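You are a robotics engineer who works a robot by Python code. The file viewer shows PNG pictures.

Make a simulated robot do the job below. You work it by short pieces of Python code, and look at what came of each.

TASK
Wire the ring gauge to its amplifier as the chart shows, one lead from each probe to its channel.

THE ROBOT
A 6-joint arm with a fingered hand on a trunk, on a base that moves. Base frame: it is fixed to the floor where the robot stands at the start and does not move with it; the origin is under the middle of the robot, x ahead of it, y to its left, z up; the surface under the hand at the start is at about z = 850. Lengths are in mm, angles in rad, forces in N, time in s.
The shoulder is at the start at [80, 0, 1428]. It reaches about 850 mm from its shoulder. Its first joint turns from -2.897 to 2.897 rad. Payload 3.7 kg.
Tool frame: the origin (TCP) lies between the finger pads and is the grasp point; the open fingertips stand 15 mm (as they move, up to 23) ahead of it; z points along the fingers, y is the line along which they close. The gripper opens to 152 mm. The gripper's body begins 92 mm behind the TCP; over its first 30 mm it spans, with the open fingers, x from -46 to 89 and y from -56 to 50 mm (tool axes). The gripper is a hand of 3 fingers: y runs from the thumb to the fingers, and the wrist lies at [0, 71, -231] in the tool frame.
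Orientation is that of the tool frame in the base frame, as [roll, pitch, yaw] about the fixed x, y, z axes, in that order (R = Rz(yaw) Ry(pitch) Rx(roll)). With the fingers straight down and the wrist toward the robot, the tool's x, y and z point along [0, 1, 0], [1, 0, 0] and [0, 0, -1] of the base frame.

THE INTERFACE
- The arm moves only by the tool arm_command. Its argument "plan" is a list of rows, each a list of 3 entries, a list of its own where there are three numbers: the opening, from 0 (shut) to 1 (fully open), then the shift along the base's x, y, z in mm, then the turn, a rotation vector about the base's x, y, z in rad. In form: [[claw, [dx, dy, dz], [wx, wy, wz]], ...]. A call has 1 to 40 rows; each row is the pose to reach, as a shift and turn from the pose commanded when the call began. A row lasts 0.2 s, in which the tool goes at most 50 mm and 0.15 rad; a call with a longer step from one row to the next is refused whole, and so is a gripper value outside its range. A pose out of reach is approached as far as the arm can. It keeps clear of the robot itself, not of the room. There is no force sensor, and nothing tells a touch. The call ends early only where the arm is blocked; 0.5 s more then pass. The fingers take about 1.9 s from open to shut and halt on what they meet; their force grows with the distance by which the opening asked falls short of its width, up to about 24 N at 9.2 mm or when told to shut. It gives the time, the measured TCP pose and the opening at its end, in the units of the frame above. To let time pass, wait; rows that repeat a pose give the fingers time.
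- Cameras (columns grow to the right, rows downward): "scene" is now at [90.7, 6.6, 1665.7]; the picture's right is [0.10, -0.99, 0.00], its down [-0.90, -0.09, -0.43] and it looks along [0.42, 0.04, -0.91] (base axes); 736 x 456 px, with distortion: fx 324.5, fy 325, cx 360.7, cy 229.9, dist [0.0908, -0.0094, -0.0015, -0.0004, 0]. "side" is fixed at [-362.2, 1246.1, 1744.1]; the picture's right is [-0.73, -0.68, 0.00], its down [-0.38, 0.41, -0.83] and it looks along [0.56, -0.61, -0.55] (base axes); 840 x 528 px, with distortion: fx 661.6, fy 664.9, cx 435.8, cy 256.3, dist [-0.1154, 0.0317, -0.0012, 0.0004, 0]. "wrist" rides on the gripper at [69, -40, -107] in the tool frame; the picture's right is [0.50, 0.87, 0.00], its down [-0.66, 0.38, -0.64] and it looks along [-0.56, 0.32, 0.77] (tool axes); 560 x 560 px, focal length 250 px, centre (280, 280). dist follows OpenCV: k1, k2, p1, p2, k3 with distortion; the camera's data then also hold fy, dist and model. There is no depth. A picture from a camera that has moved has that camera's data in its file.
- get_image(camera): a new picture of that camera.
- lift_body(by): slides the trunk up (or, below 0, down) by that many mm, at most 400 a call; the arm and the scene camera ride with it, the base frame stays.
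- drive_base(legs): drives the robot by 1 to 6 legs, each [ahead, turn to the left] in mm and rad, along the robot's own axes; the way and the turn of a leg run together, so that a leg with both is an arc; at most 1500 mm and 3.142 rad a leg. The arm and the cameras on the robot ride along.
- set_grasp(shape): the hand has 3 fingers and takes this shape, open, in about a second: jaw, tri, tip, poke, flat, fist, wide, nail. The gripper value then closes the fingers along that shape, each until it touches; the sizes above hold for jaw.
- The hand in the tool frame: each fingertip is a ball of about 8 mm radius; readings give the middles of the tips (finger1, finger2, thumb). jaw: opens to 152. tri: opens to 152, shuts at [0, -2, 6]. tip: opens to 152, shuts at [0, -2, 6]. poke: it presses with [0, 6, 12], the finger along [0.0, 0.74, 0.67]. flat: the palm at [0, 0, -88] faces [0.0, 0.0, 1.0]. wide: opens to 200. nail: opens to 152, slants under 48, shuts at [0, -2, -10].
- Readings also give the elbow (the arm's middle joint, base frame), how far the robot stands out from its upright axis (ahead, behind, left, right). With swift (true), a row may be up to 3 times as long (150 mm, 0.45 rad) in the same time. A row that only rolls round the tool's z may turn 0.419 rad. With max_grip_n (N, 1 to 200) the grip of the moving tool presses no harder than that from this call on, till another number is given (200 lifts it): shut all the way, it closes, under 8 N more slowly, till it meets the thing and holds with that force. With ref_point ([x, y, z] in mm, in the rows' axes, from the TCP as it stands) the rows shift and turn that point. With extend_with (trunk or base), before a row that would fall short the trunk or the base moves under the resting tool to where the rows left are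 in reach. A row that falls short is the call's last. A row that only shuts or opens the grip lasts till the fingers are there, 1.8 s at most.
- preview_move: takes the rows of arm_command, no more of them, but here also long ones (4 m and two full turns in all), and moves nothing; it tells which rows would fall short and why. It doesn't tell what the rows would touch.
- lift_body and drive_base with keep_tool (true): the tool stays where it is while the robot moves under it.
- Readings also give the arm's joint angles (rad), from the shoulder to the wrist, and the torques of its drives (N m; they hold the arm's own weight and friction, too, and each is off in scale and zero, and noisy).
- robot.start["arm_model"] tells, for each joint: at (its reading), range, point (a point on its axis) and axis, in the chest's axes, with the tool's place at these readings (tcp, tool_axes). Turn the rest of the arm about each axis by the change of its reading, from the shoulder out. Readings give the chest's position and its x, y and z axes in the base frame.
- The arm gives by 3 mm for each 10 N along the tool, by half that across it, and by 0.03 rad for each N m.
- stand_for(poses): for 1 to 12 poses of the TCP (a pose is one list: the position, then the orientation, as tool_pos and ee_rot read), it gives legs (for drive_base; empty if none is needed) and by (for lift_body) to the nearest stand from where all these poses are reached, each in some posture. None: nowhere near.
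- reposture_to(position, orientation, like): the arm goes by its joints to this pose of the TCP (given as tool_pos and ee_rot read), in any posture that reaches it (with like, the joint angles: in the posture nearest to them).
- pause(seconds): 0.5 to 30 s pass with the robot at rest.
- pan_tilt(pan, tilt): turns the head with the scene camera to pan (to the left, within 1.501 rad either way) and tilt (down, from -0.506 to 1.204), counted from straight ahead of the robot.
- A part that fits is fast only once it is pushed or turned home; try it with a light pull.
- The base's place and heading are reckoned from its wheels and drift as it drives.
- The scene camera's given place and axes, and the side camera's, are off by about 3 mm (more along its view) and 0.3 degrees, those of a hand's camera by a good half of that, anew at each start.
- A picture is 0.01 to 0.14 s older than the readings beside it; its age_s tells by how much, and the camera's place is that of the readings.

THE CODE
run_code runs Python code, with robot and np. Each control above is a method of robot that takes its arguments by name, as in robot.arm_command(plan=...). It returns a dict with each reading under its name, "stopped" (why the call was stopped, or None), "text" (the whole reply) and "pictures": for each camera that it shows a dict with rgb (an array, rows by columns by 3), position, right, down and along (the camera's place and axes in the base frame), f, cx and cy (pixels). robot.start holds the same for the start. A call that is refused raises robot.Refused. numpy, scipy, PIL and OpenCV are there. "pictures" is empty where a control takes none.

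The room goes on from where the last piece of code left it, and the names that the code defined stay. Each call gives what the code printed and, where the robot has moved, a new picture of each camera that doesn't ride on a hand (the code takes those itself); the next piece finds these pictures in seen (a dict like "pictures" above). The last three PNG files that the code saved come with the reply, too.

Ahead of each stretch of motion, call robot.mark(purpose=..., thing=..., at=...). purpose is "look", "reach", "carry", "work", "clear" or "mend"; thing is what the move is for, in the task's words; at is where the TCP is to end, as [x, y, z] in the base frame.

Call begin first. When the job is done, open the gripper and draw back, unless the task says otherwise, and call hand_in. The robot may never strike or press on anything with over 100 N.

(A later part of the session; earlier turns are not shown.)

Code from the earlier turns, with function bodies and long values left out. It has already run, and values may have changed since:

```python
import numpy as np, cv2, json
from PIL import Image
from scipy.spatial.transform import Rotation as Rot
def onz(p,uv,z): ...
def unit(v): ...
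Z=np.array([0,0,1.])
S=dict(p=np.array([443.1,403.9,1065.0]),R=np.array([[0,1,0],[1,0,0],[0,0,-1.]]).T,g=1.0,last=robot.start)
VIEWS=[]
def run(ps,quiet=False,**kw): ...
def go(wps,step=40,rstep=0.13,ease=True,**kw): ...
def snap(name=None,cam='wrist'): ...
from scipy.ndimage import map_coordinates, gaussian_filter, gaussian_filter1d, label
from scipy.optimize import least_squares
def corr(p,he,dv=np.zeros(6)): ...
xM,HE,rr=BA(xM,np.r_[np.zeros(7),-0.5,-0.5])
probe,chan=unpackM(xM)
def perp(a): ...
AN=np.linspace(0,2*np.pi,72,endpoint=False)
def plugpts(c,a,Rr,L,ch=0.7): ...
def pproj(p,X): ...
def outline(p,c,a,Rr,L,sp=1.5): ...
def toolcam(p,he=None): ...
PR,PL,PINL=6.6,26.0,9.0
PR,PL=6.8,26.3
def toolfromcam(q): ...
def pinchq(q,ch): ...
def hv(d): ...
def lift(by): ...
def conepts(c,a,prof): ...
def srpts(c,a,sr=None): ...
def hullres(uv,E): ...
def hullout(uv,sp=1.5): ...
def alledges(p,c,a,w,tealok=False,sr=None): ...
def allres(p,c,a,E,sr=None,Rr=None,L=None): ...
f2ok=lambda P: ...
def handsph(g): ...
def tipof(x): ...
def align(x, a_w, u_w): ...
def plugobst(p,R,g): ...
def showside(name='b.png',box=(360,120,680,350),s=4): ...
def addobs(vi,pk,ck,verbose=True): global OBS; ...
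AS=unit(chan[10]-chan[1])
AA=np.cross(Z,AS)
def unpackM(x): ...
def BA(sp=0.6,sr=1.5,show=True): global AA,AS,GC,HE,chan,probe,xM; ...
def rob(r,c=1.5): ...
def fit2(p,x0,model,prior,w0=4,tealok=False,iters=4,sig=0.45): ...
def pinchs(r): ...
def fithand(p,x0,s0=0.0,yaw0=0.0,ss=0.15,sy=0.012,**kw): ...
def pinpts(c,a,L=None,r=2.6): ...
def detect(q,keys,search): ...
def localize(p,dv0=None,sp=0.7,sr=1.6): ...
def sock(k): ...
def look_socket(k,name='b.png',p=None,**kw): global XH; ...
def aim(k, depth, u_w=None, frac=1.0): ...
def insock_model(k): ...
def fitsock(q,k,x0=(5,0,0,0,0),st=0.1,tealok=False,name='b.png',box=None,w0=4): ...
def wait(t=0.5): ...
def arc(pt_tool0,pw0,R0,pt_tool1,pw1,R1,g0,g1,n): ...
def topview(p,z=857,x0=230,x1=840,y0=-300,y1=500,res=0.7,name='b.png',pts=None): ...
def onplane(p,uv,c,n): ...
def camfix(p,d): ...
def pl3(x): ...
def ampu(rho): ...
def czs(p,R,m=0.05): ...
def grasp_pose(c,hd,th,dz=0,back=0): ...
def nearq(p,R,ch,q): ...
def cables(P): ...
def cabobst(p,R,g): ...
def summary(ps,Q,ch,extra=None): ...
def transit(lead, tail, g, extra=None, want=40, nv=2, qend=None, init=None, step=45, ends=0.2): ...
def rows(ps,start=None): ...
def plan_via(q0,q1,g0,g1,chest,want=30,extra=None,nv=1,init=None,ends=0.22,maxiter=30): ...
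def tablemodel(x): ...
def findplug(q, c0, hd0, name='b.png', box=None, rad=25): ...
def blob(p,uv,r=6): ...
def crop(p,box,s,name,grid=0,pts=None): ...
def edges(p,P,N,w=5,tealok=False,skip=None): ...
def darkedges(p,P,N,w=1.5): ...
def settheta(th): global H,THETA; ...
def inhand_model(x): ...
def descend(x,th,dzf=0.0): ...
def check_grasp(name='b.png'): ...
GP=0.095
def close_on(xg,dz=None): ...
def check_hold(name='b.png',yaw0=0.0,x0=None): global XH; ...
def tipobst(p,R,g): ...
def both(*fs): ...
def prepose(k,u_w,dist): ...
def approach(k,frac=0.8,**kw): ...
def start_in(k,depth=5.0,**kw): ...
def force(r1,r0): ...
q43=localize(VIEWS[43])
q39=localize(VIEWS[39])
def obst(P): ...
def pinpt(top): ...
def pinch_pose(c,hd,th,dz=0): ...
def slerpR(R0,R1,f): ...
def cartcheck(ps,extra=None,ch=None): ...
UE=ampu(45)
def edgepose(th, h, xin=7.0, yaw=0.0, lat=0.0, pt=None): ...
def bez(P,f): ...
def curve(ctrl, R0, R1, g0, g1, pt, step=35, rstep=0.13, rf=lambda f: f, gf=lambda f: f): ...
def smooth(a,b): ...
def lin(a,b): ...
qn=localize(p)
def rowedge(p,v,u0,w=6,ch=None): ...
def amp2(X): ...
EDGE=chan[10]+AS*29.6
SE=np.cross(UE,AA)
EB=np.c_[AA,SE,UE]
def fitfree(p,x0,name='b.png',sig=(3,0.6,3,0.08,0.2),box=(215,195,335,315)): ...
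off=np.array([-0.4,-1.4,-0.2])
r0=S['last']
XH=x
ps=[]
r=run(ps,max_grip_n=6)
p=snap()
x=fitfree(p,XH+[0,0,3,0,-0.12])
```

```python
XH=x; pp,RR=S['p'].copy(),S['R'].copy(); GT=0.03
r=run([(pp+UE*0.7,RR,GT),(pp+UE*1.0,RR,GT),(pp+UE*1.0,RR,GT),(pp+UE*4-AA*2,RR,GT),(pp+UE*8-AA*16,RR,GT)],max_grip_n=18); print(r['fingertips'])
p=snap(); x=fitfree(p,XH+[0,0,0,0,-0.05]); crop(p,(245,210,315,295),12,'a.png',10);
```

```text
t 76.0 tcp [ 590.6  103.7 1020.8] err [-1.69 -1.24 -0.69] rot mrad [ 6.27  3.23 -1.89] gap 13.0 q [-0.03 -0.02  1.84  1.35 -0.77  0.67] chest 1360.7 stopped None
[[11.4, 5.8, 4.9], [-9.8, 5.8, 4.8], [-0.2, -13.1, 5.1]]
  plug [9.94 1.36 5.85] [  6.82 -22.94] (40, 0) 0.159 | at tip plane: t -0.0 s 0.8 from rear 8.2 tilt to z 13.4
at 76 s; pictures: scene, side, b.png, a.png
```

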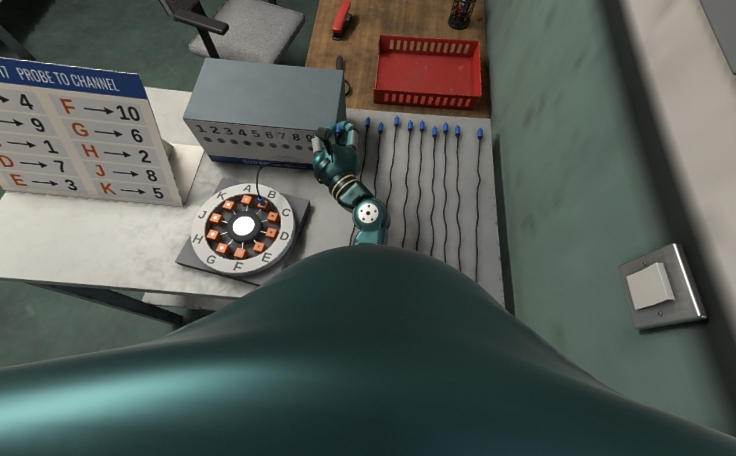

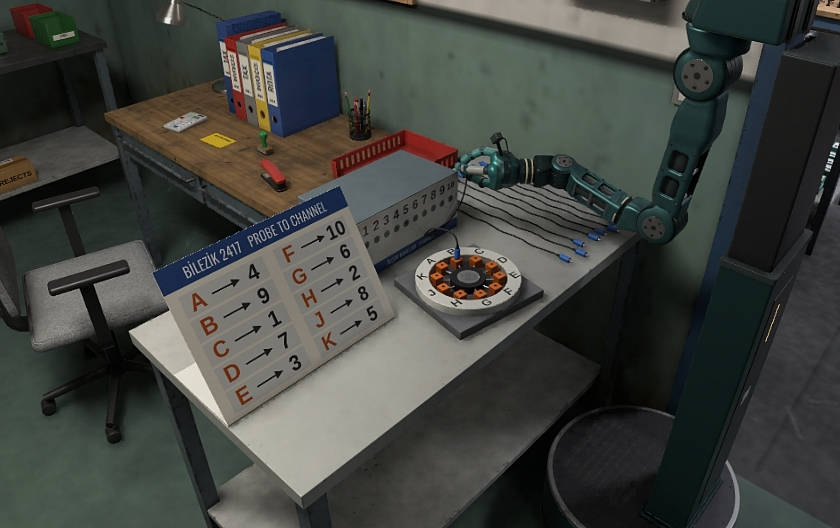

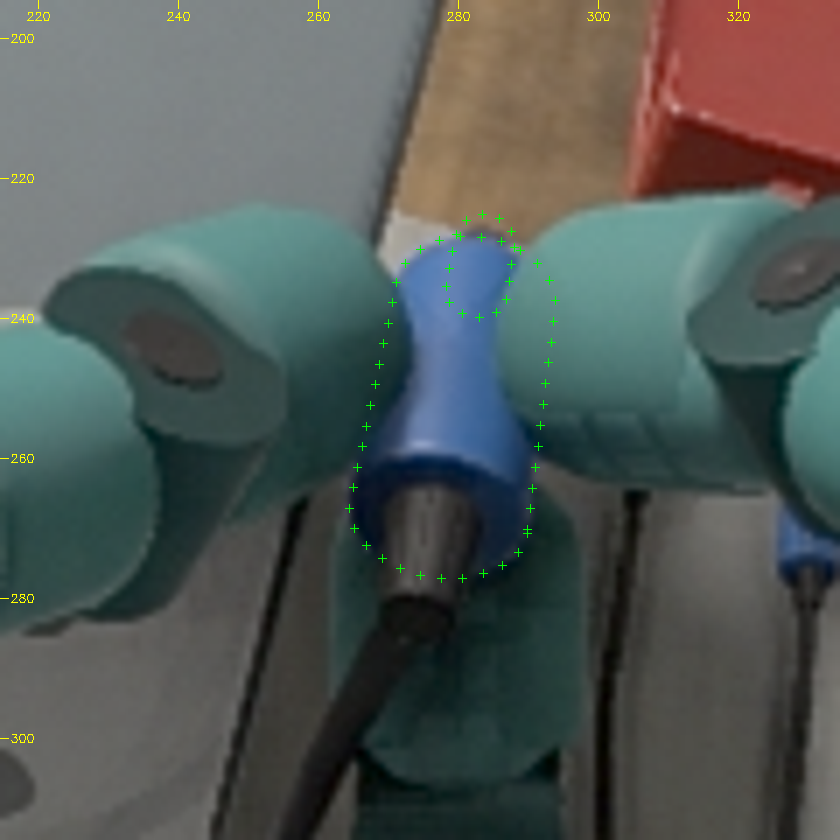

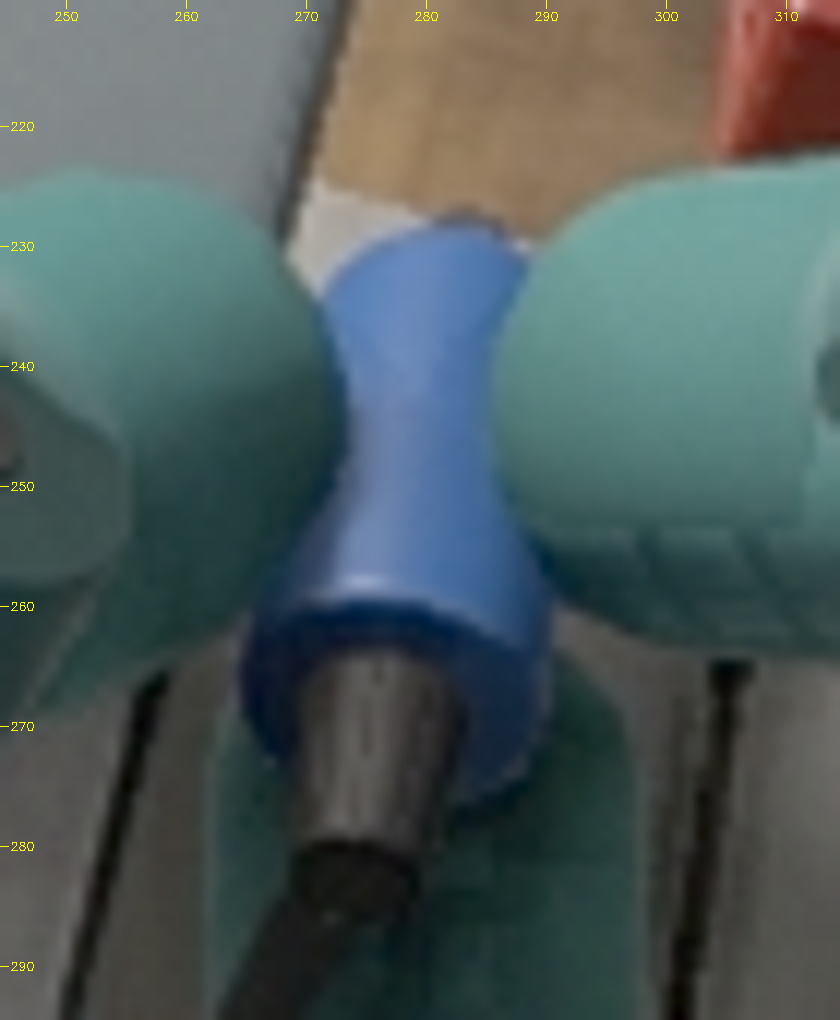

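```python
def tri_model(x):
    a=unit([x[3],x[4],1.0]); return np.array([x[0],x[1],5.0])+a*(PL/2-x[2]),a
def tri_tip(x): c,a=tri_model(x); return c+a*(PL/2+PINL),a
isblue=lambda c:(c[2]-c[1]>0.2*c[2]) and c[2]>1.5*c[0] and c[2]-c[1]>5
isteal=lambda c:c[1]>1.22*c[0]+2 and not isblue(c)
def mixedges(p,P,N,w,ok,mind=14):
    im=p['rgb'].astype(float); t=np.arange(-w-2.4,w+2.41,0.2); X=P[:,None,:]+t[None,:,None]*N[:,None,:]
    C=np.stack([map_coordinates(im[:,:,i],[X[...,1],X[...,0]],order=1,mode='nearest') for i in range(3)],-1); E=[]
    for i in range(len(P)):
        c=C[i]; ch=(c+4)/(c+4).sum(1)[:,None]*200
        g=np.linalg.norm(gaussian_filter1d(np.c_[c*0.5,ch],3,order=1,axis=0),axis=1)
        cand=[j for j in range(12,len(t)-12) if g[j]>=g[j-1] and g[j]>=g[j+1]]
        for j in sorted(cand,key=lambda j:-g[j]):
            ci=c[j-11:j-6].mean(0); co=c[j+7:j+12].mean(0); d=ci-co
            if np.linalg.norm(d)<mind or not ok(P[i],ci,co): continue
            f=(c-co)@d/(d@d); k=np.arange(j-7,j+8); E.append(P[i]+N[i]*(t[k[0]]-0.1+0.2*np.clip(f[k],-0.1,1.1).sum())); break
    return np.array(E).reshape(-1,2)
def tri_edges(tc,c,a,w):
    P,N=outline(tc,c,a,PR,PL,1.0); us=pproj(tc,srpts(c,a)); up=pproj(tc,pinpts(c,a)); ub=pproj(tc,plugpts(c,a,PR,PL))
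    m=hullres(us,P)>1.5
    E1=mixedges(tc,P[m],N[m],w,lambda P,ci,co:isblue(ci) and not isblue(co) and (not isteal(co) or P[1]>263))
    P,N=hullout(us,1.0); ax=unit(np.diff(pproj(tc,[c,c-a*5]),axis=0)[0]); m=np.abs(N@ax)<0.6
    E2=mixedges(tc,P[m],N[m],min(w,2),lambda P,ci,co:not isblue(ci) and not isteal(ci) and (isblue(co) or isteal(co)))
    P,N=hullout(up,0.8); m=hullres(ub,P)>1.6
    E3=mixedges(tc,P[m],N[m],min(w,1.2),lambda P,ci,co:not isblue(ci) and not isteal(ci) and not isteal(co) and not isblue(co),25) if m.any() else np.zeros((0,2))
    return E1,E2,E3
def tri_res(tc,c,a,E):
    return np.r_[hullres(pproj(tc,plugpts(c,a,PR,PL)),E[0]),0.6*hullres(pproj(tc,srpts(c,a)),E[1]),0.5*hullres(pproj(tc,pinpts(c,a)),E[2])]
def tipcentre(r):
    t=np.array(r['fingertips'])[:,:2]; e=np.array([hv(d)[:2] for d in (30,150,270)]); rr=(t*e).sum(1); return (2/3)*(rr[:,None]*e).sum(0)
def fittri(p,x0,name='b.png',sc=0.35,multi=False,show=True):
    tc=toolcam(p); c0=tipcentre(p['r']); best=None
    starts=[np.array(x0,float)]+([np.array(x0,float)+[0,0,d,tx,ty] for d in (-2.5,2.5) for tx,ty in ((0.1,0),(-0.05,0.09),(-0.05,-0.09))] if multi else [])
    for x in starts:
        for it,w in enumerate((5,3,2,1.5,1.5)):
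            E=tri_edges(tc,*tri_model(x),w)
            if it==0: E=(E[0],E[1][:0],E[2][:0])
            xs=x.copy()
            r=least_squares(lambda x:np.r_[rob(tri_res(tc,*tri_model(x),E)/0.45,4 if it==0 else 1.0),(x[:2]-c0)/sc,(x[2]-xs[2])/5,(x[3:]-xs[3:])/0.3],x,x_scale='jac'); x=r.x
        n=[len(e) for e in E]; mad=np.median(np.abs(r.fun[:sum(n)]))*0.45 if sum(n) else 9; s=sum(n)/(mad+0.1)
        if best is None or s>best[0]: best=(s,x,E,n,mad,r)
    s,x,E,n,mad,r=best; tip,a=tri_tip(x)
    if show: print('  tripod centre',x[:2],'(tips',c0,') from rear %.1f'%x[2],'tilt to f1 %.1f side %.1f'%(np.degrees(np.arcsin(a@hv(30))),np.degrees(np.arcsin(a@hv(-60)))),'tip',tip,n,'mad %.2f'%mad)
    if name:
        c,a=tri_model(x); box=(245,205,315,295); s_=10
        im=crop(tc,box,s_,name,10,np.vstack([outline(tc,c,a,PR,PL,3)[0],hullout(pproj(tc,pinpts(c,a)),2.5)[0],hullout(pproj(tc,srpts(c,a)),3)[0]]))
        for u,v in np.vstack(E): cv2.circle(im,(int((u-box[0]+0.5)*s_),int((v-box[1]+0.5)*s_)),2,(255,0,0),-1)
        Image.fromarray(im).save(name)
    return x
c,a=inhand_model(x)[:2]; pc=c-a*((c[2]-5)/a[2])
XT=np.array([pc[0],pc[1],8.2,a[0]/a[2],a[1]/a[2]])
fittri(p,XT,sc=3.0,name=None); XT=fittri(p,XT)
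```

```text
tripod centre [ 0.61 -0.77] (tips [ 0.8  -0.68] ) from rear 8.5 tilt to f1 11.8 side 5.8 tip [ 6.71 -0.4  31.13] [48, 15, 0] mad 0.16
  tripod centre [ 0.74 -0.82] (tips [ 0.8  -0.68] ) from rear 8.6 tilt to f1 11.7 side 5.7 tip [ 6.76 -0.41 31.01] [48, 15, 0] mad 0.20
at 76 s; pictures: b.png
```

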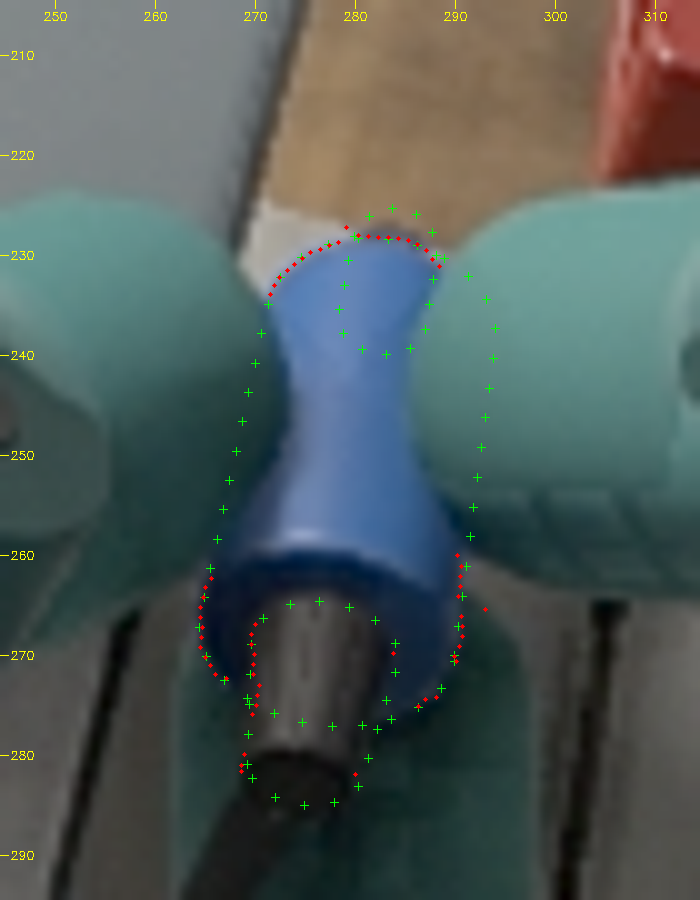

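```python
def talign(x,a_w,u_w):
    tip,a=tri_tip(x); u=unit(hv(30)-a*(a@hv(30))); a_w=unit(a_w); u_w=unit(np.array(u_w,float)-a_w*(a_w@np.array(u_w,float)))
    return np.c_[a_w,np.cross(u_w,a_w),u_w]@np.c_[a,np.cross(u,a),u].T
def tpre(k,u_w,dist,ax=None):
    c,ax0=sock(k); ax=ax0 if ax is None else unit(ax); R=talign(XT,ax,u_w); return c-ax*dist-R@tri_tip(XT)[0],R
def ttipobst(p,R,g):
    t=p+R@tri_tip(XT)[0]; o=obst(t[None]); return dict(tip=min(o['table'][0],o['gauge'][0],o['amp'][0],o.get('plugs',[999])[0]-3))
def tlook(k,name='b.png',p=None,**kw):
    global XT
    p=p or snap(); q=localize(p); XT=fittri(p,XT,name=None,**kw)
    tp,tR=toolfromcam(q); tip,a=tri_tip(XT); c,ax=sock(k); d=tp+tR@tip-c; aw=tR@a; S['true']=(tp,tR)
    print('  tip-hole lateral',d-ax*(d@ax),'depth %.2f'%(d@ax),'tilt %.1f deg'%np.degrees(np.arccos(aw@ax)),aw,'| tcp-cmd',tp-S['p'])
    if name:
        tc=toolcam(p); cc,a=tri_model(XT); e1,e2=perp(ax); box=(230,185,335,300); s_=8
        im=crop(tc,box,s_,name,20,np.vstack([outline(tc,cc,a,PR,PL,4)[0],pproj(tc,tip)]))
        for u,v in pproj(q,[c+(4.05 if isinstance(k,str) else 9)*(np.cos(t)*e1+np.sin(t)*e2) for t in AN[::6]]+[c]): cv2.circle(im,(int((u-box[0]+0.5)*s_),int((v-box[1]+0.5)*s_)),2,(255,255,0),-1)
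        Image.fromarray(im).save(name)
    return d,aw
def taim(k,depth,frac=1.0,ax=None):
    tp,tR=S['true']; c,ax0=sock(k); ax=ax0 if ax is None else unit(ax); tip,a=tri_tip(XT); aw=tR@a
    rv=np.cross(aw,ax); rv=rv/max(np.linalg.norm(rv),1e-9)*np.arccos(np.clip(aw@ax,-1,1))*frac
    dR=Rot.from_rotvec(rv).as_matrix(); pn=c+ax0*depth-dR@tR@tip
    return S['p']+(pn-tp),dR@S['R']
OFF=np.array([-0.8,-1.2,-0.2])
p9,R9=tpre(9,ampu(30),6.0); p9=p9-OFF
tt=tri_tip(XT)[0]; t0=S['p']+S['R']@tt; t1=p9+R9@tt
ps=curve([t0,t0+[-45,0,0],t1+[-40,-15,20],t1+[-15,0,0],t1],S['R'],R9,GT,GT,tt,step=28)
Q=cartcheck(ps,ttipobst)
robot.mark(purpose='carry',thing='plug of the lead from probe B to channel 9',at=(p9+AA*16).tolist())
r=run(ps); print(r['fingertips']); d,aw=tlook(9)
```

```text
rows 6 min clearance {'table': (52, 5), 'amp': (11, 0), 'gauge': (45, 5), 'plugs': (60, 5), 'tip': (5, 5)}
  path (577, 107, 1019) (544, 137, 988) (550, 173, 948)
  q range [-0.37 -0.15  1.69  1.01 -0.76  0.61] [-0.05 -0.06  1.9   1.31 -0.44  0.68]
t 77.7 tcp [563.4 176.3 945.9] err [ 1.69 -0.06  0.93] rot mrad [ 0.7  -3.95 -1.12] gap 12.5 q [-0.36 -0.06  1.69  1.02 -0.44  0.67] chest 1360.7 stopped None
[[11.4, 5.8, 4.9], [-9.8, 5.8, 4.8], [-0.2, -13.1, 6.0]]
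  loc [5, 6, 7, 8] dv [-0.93  0.09 -0.88 -0.28  1.02  0.57] maxres 0.14
  tripod centre [ 0.82 -1.07] (tips [ 0.8  -0.68] ) from rear 8.6 tilt to f1 12.6 side 5.4 tip [ 7.12 -0.34 30.93] [39, 20, 1] mad 0.14
  tip-hole lateral [-0.    0.14 -0.08] depth -5.79 tilt 1.0 deg [1.   0.01 0.01] | tcp-cmd [-0.59 -1.05 -0.77]
at 78 s; pictures: scene, side, b.png
```

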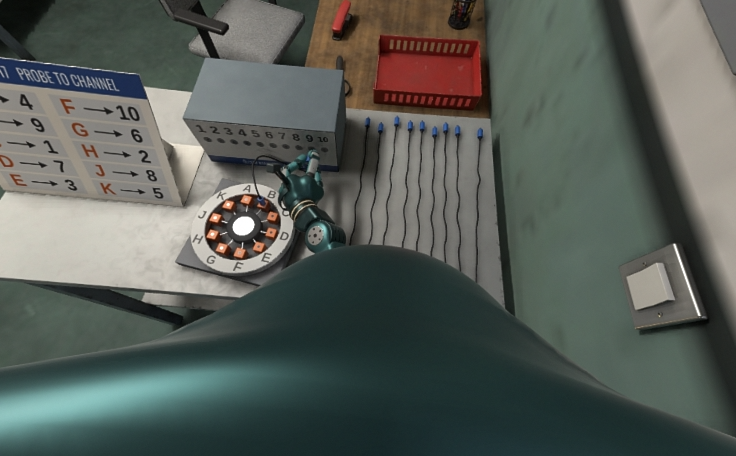

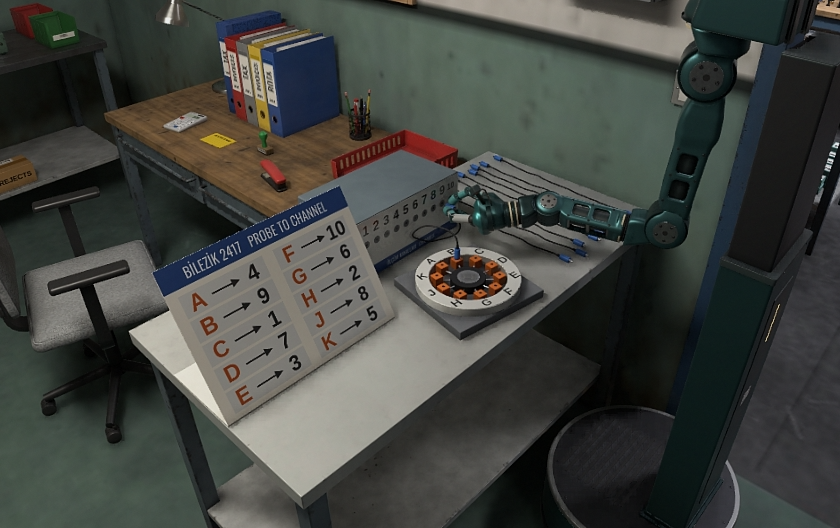

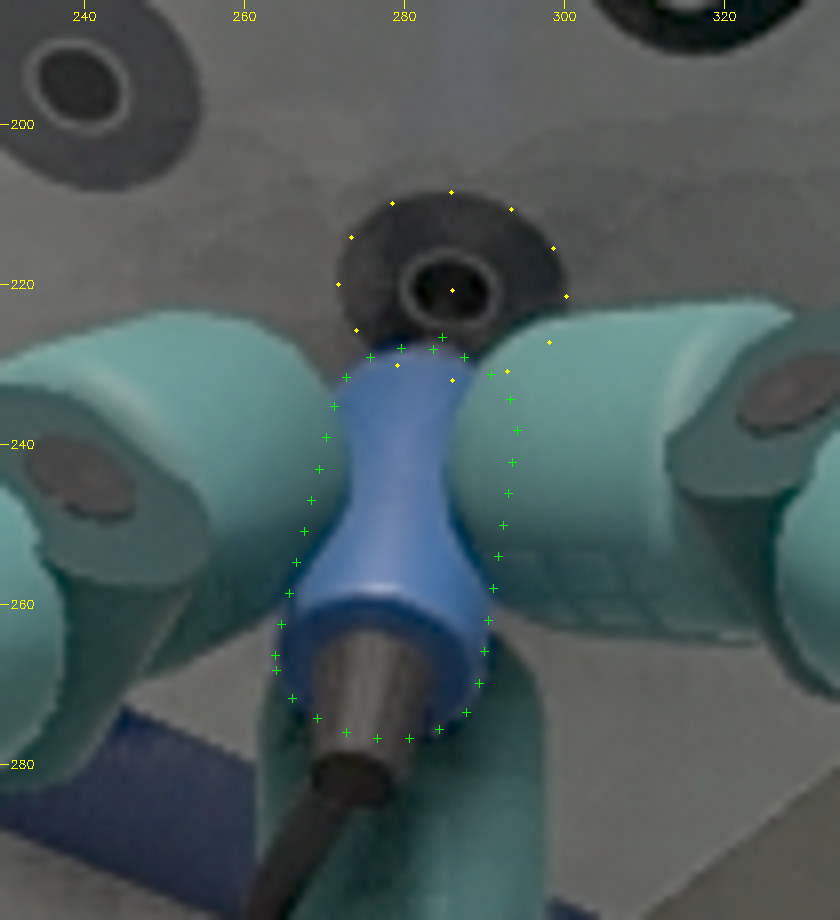

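```python
robot.mark(purpose='work',thing='push plug into channel 9',at=(S['p']+AA*16).tolist())
rfree=S['last']; XT0=XT.copy()
pa,Ra=taim(9,-1.0,frac=0); pb,Rb=taim(9,8.0,frac=0)
r=go([(pa,Ra,GT),(pb,Rb,GT)],step=4.6,ease=False); print(r['fingertips'],force(r,rfree)); d,aw=tlook(9)
```

```text
t 78.7 tcp [573.2 175.2 946.6] err [-2.3  -1.24  1.55] rot mrad [ 1.51 -5.9   5.81] gap 12.2 q [-0.34 -0.03  1.66  1.04 -0.46  0.64] chest 1360.1 stopped None
[[11.4, 5.8, 4.9], [-9.8, 5.8, 4.8], [0.1, -13.5, 4.6]] [ 6.01 -0.59 -2.04]
  loc [5, 6, 7, 8] dv [-1.3  -0.11 -1.28 -0.66  1.41  0.82] maxres 0.15
  tripod centre [ 0.86 -1.06] (tips [ 0.8  -0.95] ) from rear 9.3 tilt to f1 13.8 side 9.8 tip [ 8.47 -1.8  29.89] [42, 21, 0] mad 0.22
  tip-hole lateral [-0.02  0.98  2.44] depth 3.31 tilt 4.9 deg [1.   0.06 0.07] | tcp-cmd [-4.54 -1.65  0.18]
at 79 s; pictures: scene, side, b.png
```

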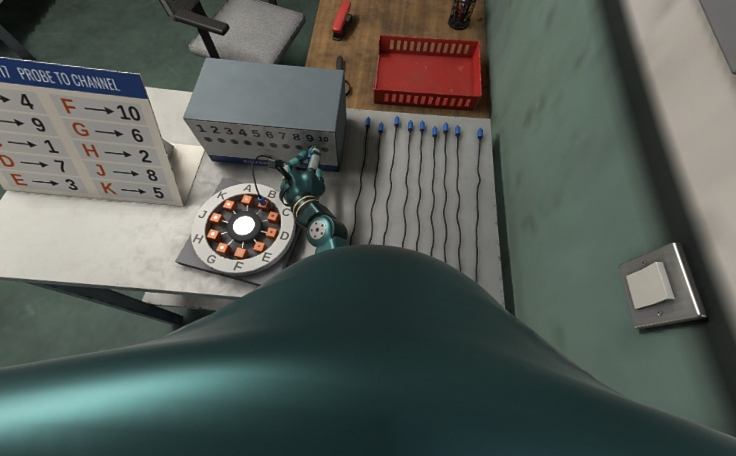

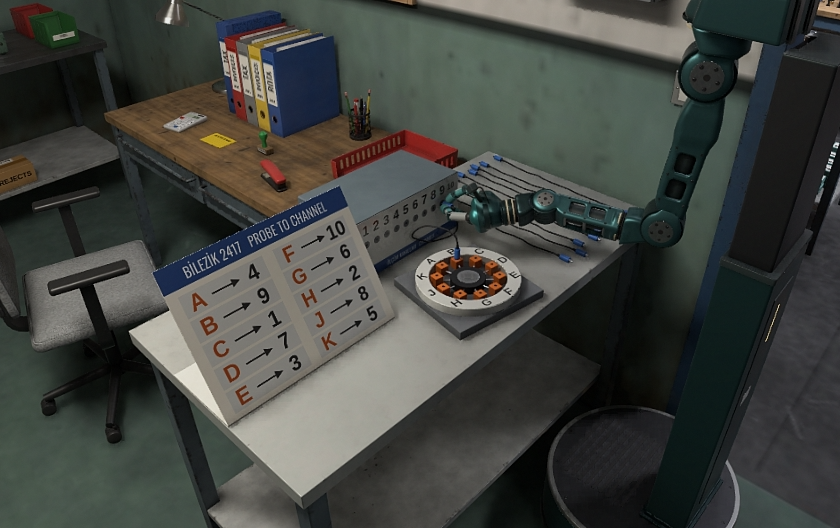

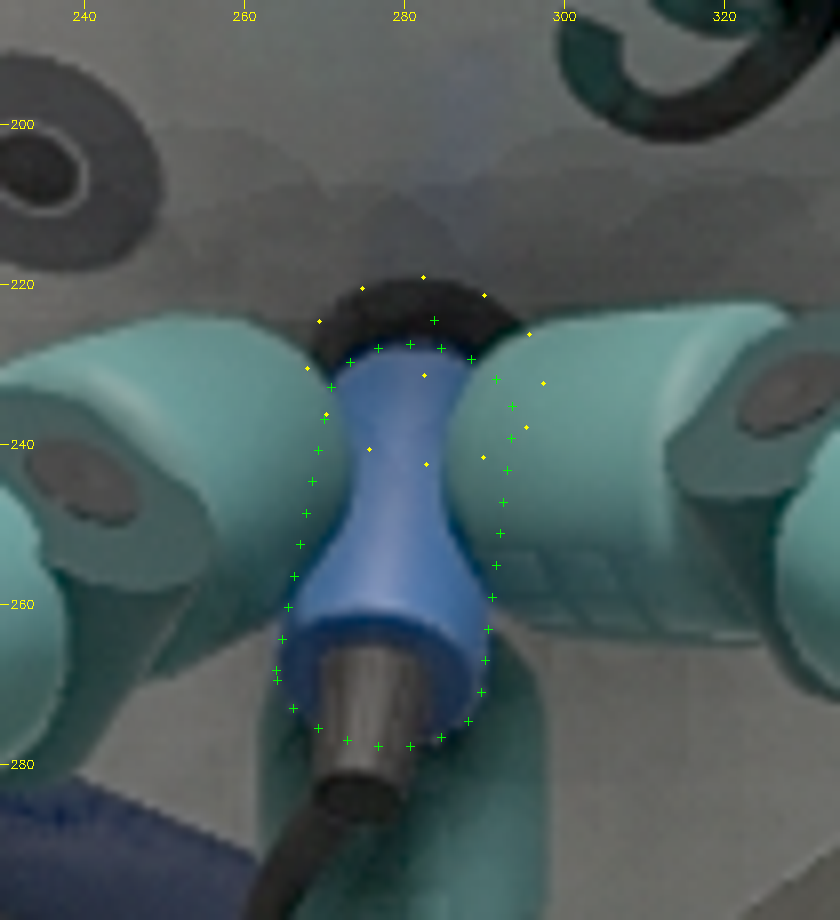

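```python
pb=S['p']+AA*6.5
r=go([(pb,S['R'],GT)],step=3.3,ease=False); print(r['fingertips'],force(r,rfree)); d,aw=tlook(9)
```

```text
t 79.6 tcp [576.4 175.5 946.6] err [-5.6  -1.05  1.55] rot mrad [ 1.38 -3.9   5.81] gap 12.1 q [-0.34 -0.02  1.64  1.05 -0.47  0.64] chest 1361.1 stopped None
[[11.0, 6.2, 5.2], [-9.8, 5.8, 4.8], [0.1, -13.5, 4.6]] [10.17  0.04 -2.65]
  loc [6, 7, 8] dv [-1.43  0.03 -0.28  0.16  0.86  0.43] maxres 0.16
  tripod centre [ 0.75 -1.02] (tips [ 0.72 -1.  ] ) from rear 9.3 tilt to f1 13.9 side 8.4 tip [ 8.04 -1.18 29.96] [40, 24, 6] mad 0.19
  tip-hole lateral [-0.01  0.71  2.13] depth 7.49 tilt 3.6 deg [1.   0.04 0.06] | tcp-cmd [-6.85 -1.3   0.32]
at 80 s; pictures: scene, side, b.png
```

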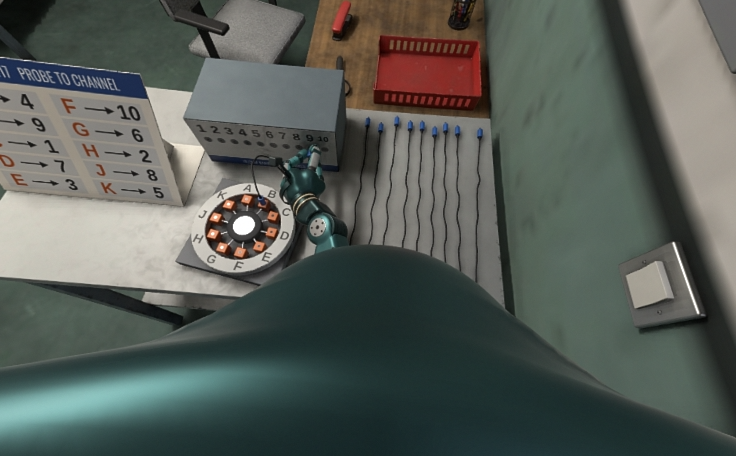

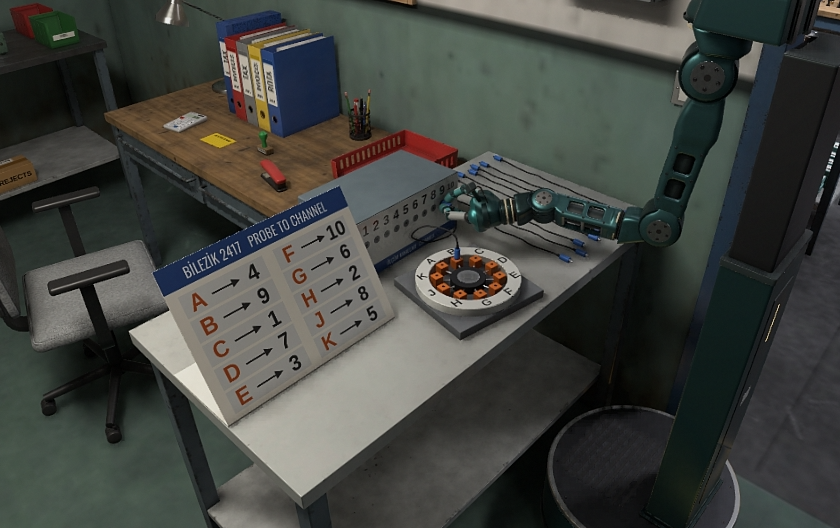

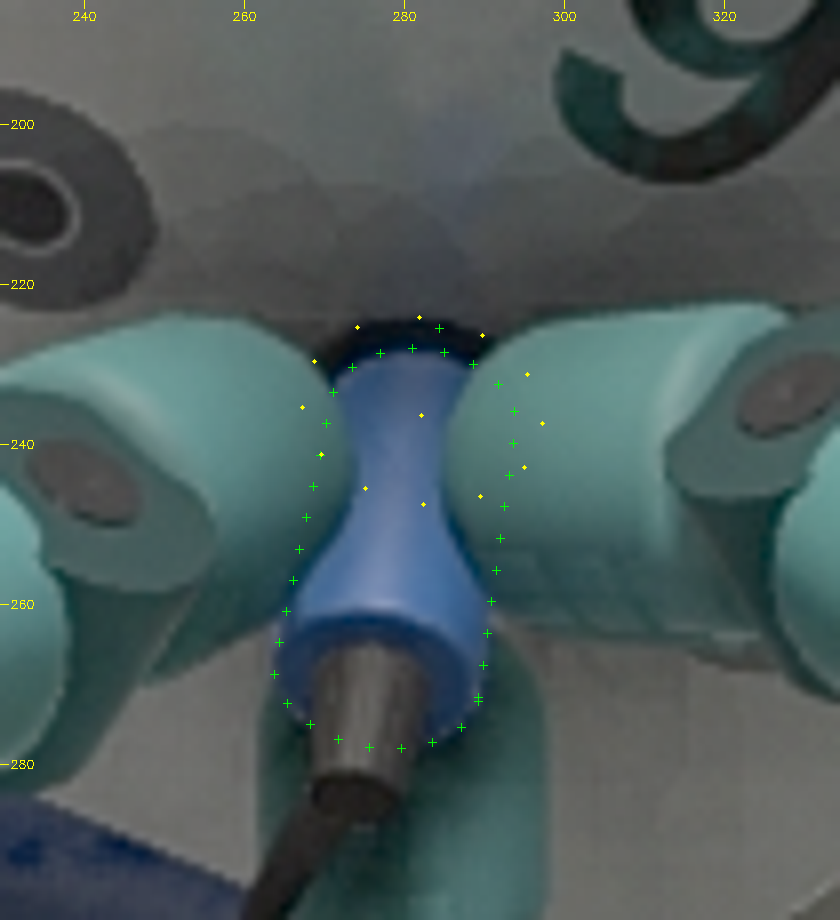

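```python
pb=S['p']+AA*4.0+Z*0.4
r=go([(pb,S['R'],GT)],step=4.1,ease=False); print(r['fingertips'],force(r,rfree)); d,aw=tlook(9)
```

```text
t 80.0 tcp [578.2 174.9 946.4] err [-7.8  -1.71  0.95] rot mrad [ 1.38 -3.9   5.81] gap 12.1 q [-0.34 -0.01  1.63  1.06 -0.47  0.63] chest 1359.8 stopped None
[[11.0, 6.2, 5.2], [-9.8, 5.8, 4.8], [0.1, -13.5, 4.6]] [11.56  0.64 -2.32]
  loc [6, 7, 8] dv [-0.92 -0.15 -0.48 -0.08  0.72  0.31] maxres 0.19
  tripod centre [ 0.84 -0.8 ] (tips [ 0.72 -1.  ] ) from rear 9.3 tilt to f1 20.3 side 13.5 tip [11.69 -1.55 28.62] [43, 25, 0] mad 0.26
  tip-hole lateral [-0.02  1.15  5.56] depth 9.29 tilt 12.1 deg [0.98 0.06 0.2 ] | tcp-cmd [-8.54 -1.33 -0.52]
at 80 s; pictures: scene, side, b.png
```

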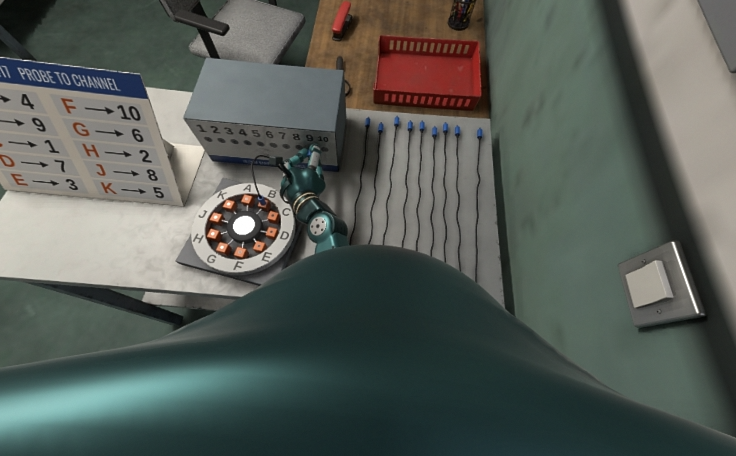

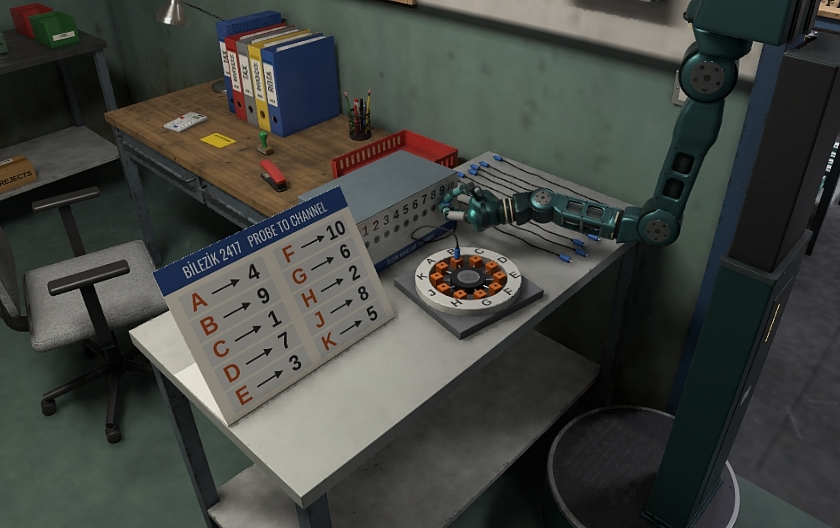

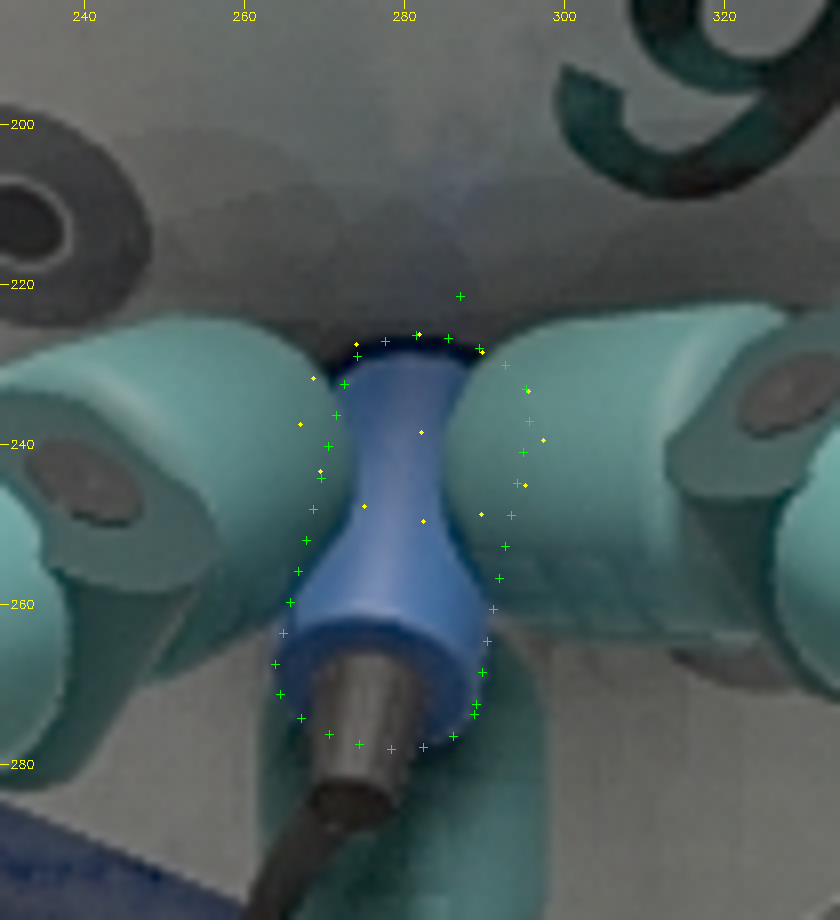

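```python
XT=np.array([0.75,-1.02,9.6,8.04/25,-1.18/25]); XT[3:]=(np.array([8.04,-1.18])-XT[:2])/24.96
for v in VIEWS[-3:]:
    qq=corr(v,HE,v['dv']); xs=fitsock(qq,9,x0=(8,0,0,0,0),tealok=f2ok,st=0.03)
```

```text
in socket 9 depth 4.01 tilt deg [-0.82 -0.75] off [-0.21  0.24] {'n': (40, 7), 'mad': 0.359, 'sd': array([0.45, 0.01, 0.02, 0.19, 0.23])}
  in socket 9 depth 8.39 tilt deg [-1.63  2.21] off [-0.31  0.27] {'n': (40, 0), 'mad': 0.269, 'sd': array([0.37, 0.01, 0.02, 0.19, 0.22])}
  in socket 9 depth 9.97 tilt deg [-1.59  2.32] off [-0.36  0.19] {'n': (42, 0), 'mad': 0.208, 'sd': array([0.34, 0.01, 0.02, 0.18, 0.22])}
at 80 s; pictures: b.png
```

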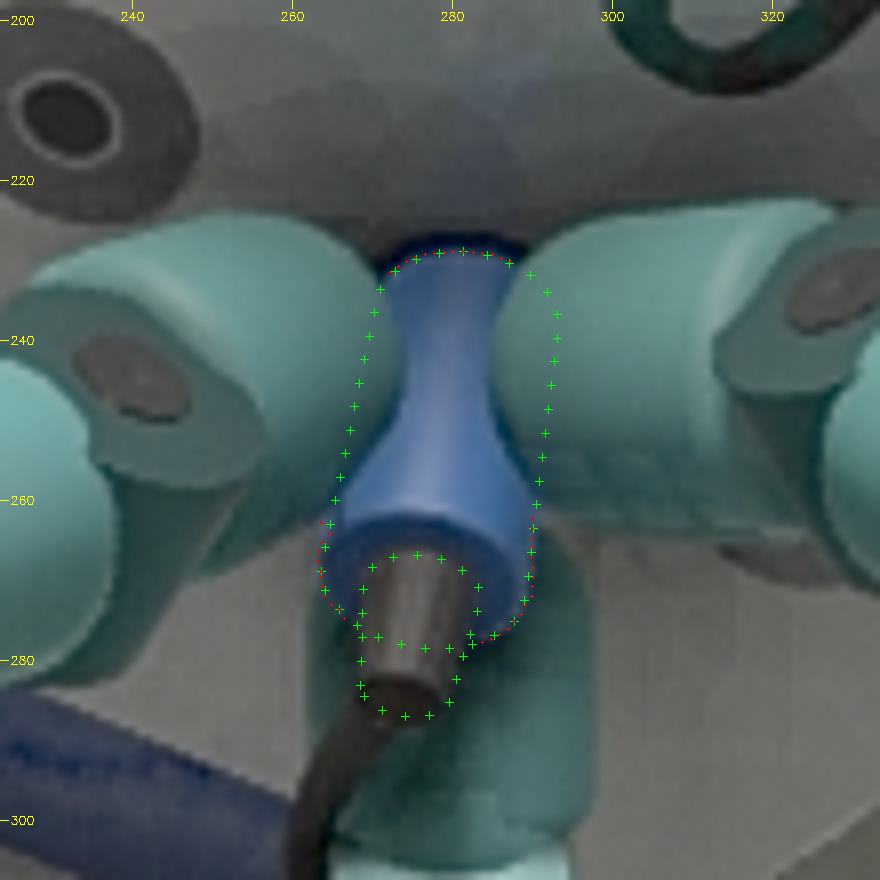

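```python
def sockdepth(k,name='b.png',x0=9.5):
    p=snap(); q=localize(p); tp,tR=toolfromcam(q); S['true']=(tp,tR); c,ax=sock(k)
    xs=fitsock(q,k,x0=(x0,0,0,0,0),tealok=f2ok,st=0.03,name=name); print('  tcp along axis %.2f, lag %.2f'%((tp-c)@ax,(S['p']-tp)@ax)); return xs
c,ax=sock(9); print((S['true'][0]-c)@ax)
r=go([(S['p']+AA*3.5,S['R'],GT)],step=4,ease=False); print(r['fingertips'],force(r,rfree)); xs=sockdepth(9)
```

```text
-21.184774237716923
t 80.4 tcp [578.7 175.  946.4] err [-10.8   -1.67   0.95] rot mrad [ 1.44 -4.9   5.81] gap 12.2 q [-0.33 -0.    1.62  1.06 -0.47  0.63] chest 1360.0 stopped None
[[11.0, 6.2, 5.2], [-9.8, 5.8, 4.8], [0.1, -13.5, 4.6]] [16.79  2.11 -1.02]
  loc [6, 7, 8] dv [-1.75  0.05 -0.19  0.12  0.95  0.65] maxres 0.21
  in socket 9 depth 9.91 tilt deg [-0.76  1.86] off [-0.33  0.22] {'n': (43, 0), 'mad': 0.18, 'sd': array([0.34, 0.01, 0.02, 0.19, 0.22])}
  tcp along axis -20.71, lag 11.59
at 80 s; pictures: scene, side, b.png
```

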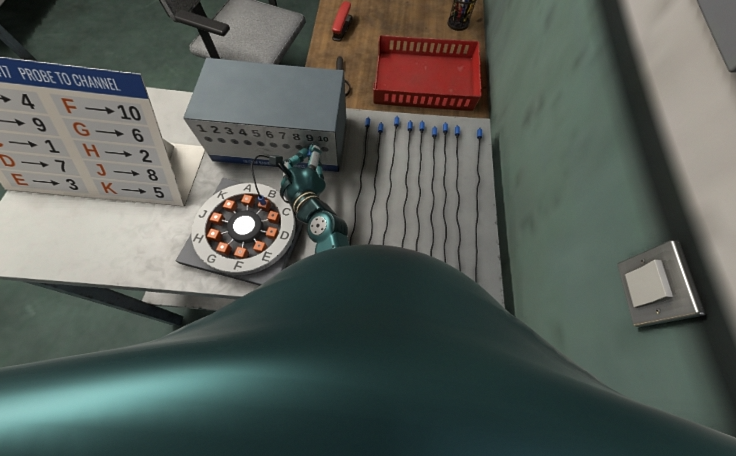

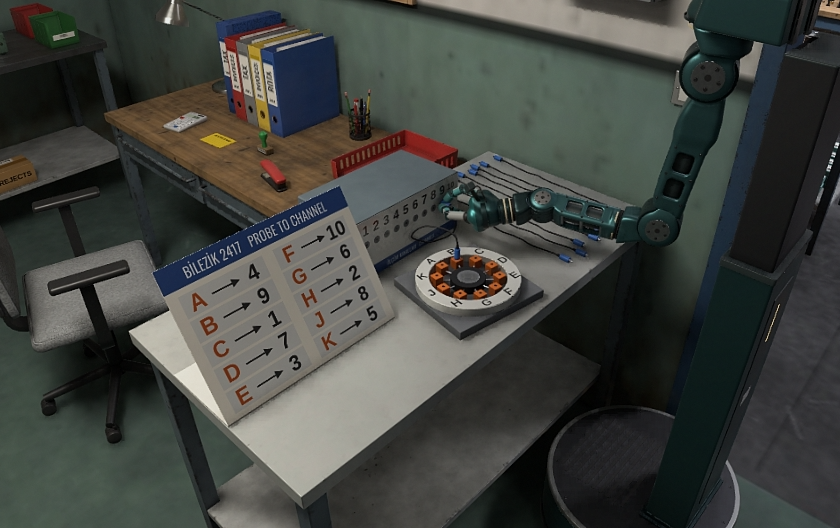

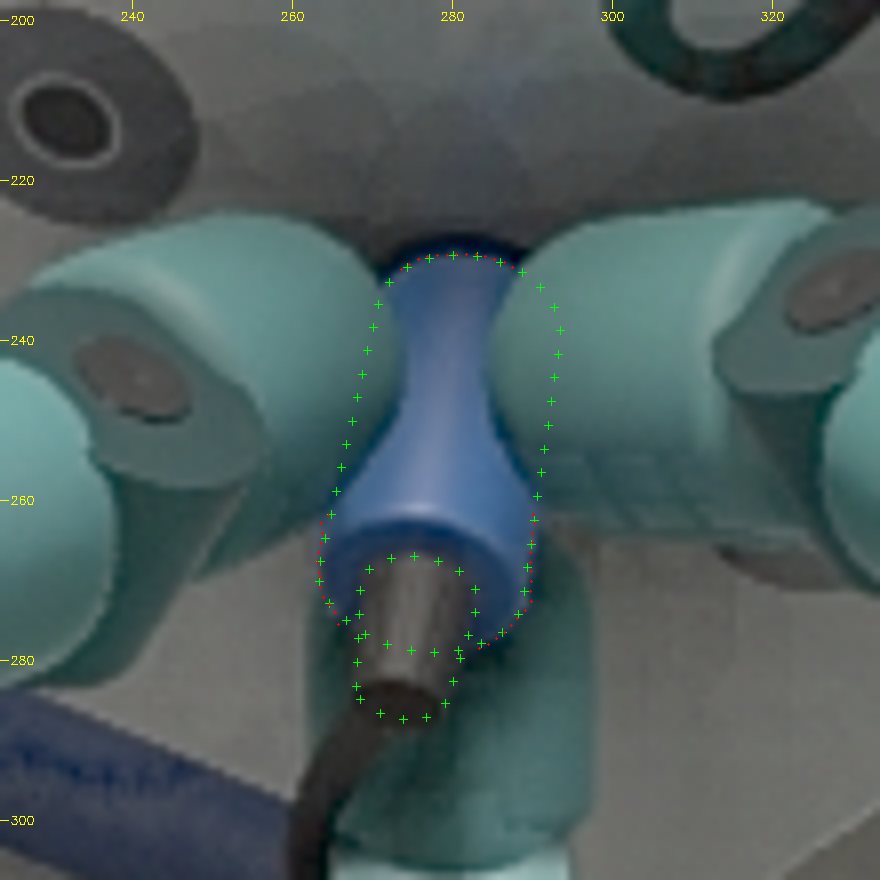

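```python
r=go([(S['p']-AA*14.5,S['R'],GT)],step=7.5,ease=False); print(r['fingertips'],force(r,rfree)); xs=sockdepth(9)
```

```text
t 81.3 tcp [577.3 174.5 944.8] err [ 2.3  -1.94 -0.65] rot mrad [-0.92 -6.07  0.08] gap 12.0 q [-0.34 -0.02  1.65  1.04 -0.46  0.64] chest 1360.9 stopped None
[[11.0, 6.6, 4.6], [-9.8, 5.8, 4.8], [0.1, -13.5, 4.6]] [ 0.32 -0.59 -1.98]
  loc [6, 7, 8] dv [-1.66  0.49 -1.52  0.83  1.7   0.14] maxres 0.16
  in socket 9 depth 10.08 tilt deg [-2.32  1.69] off [-0.24  0.24] {'n': (41, 0), 'mad': 0.186, 'sd': array([0.33, 0.01, 0.02, 0.18, 0.22])}
  tcp along axis -22.34, lag -1.28
at 81 s; pictures: scene, side, b.png
```

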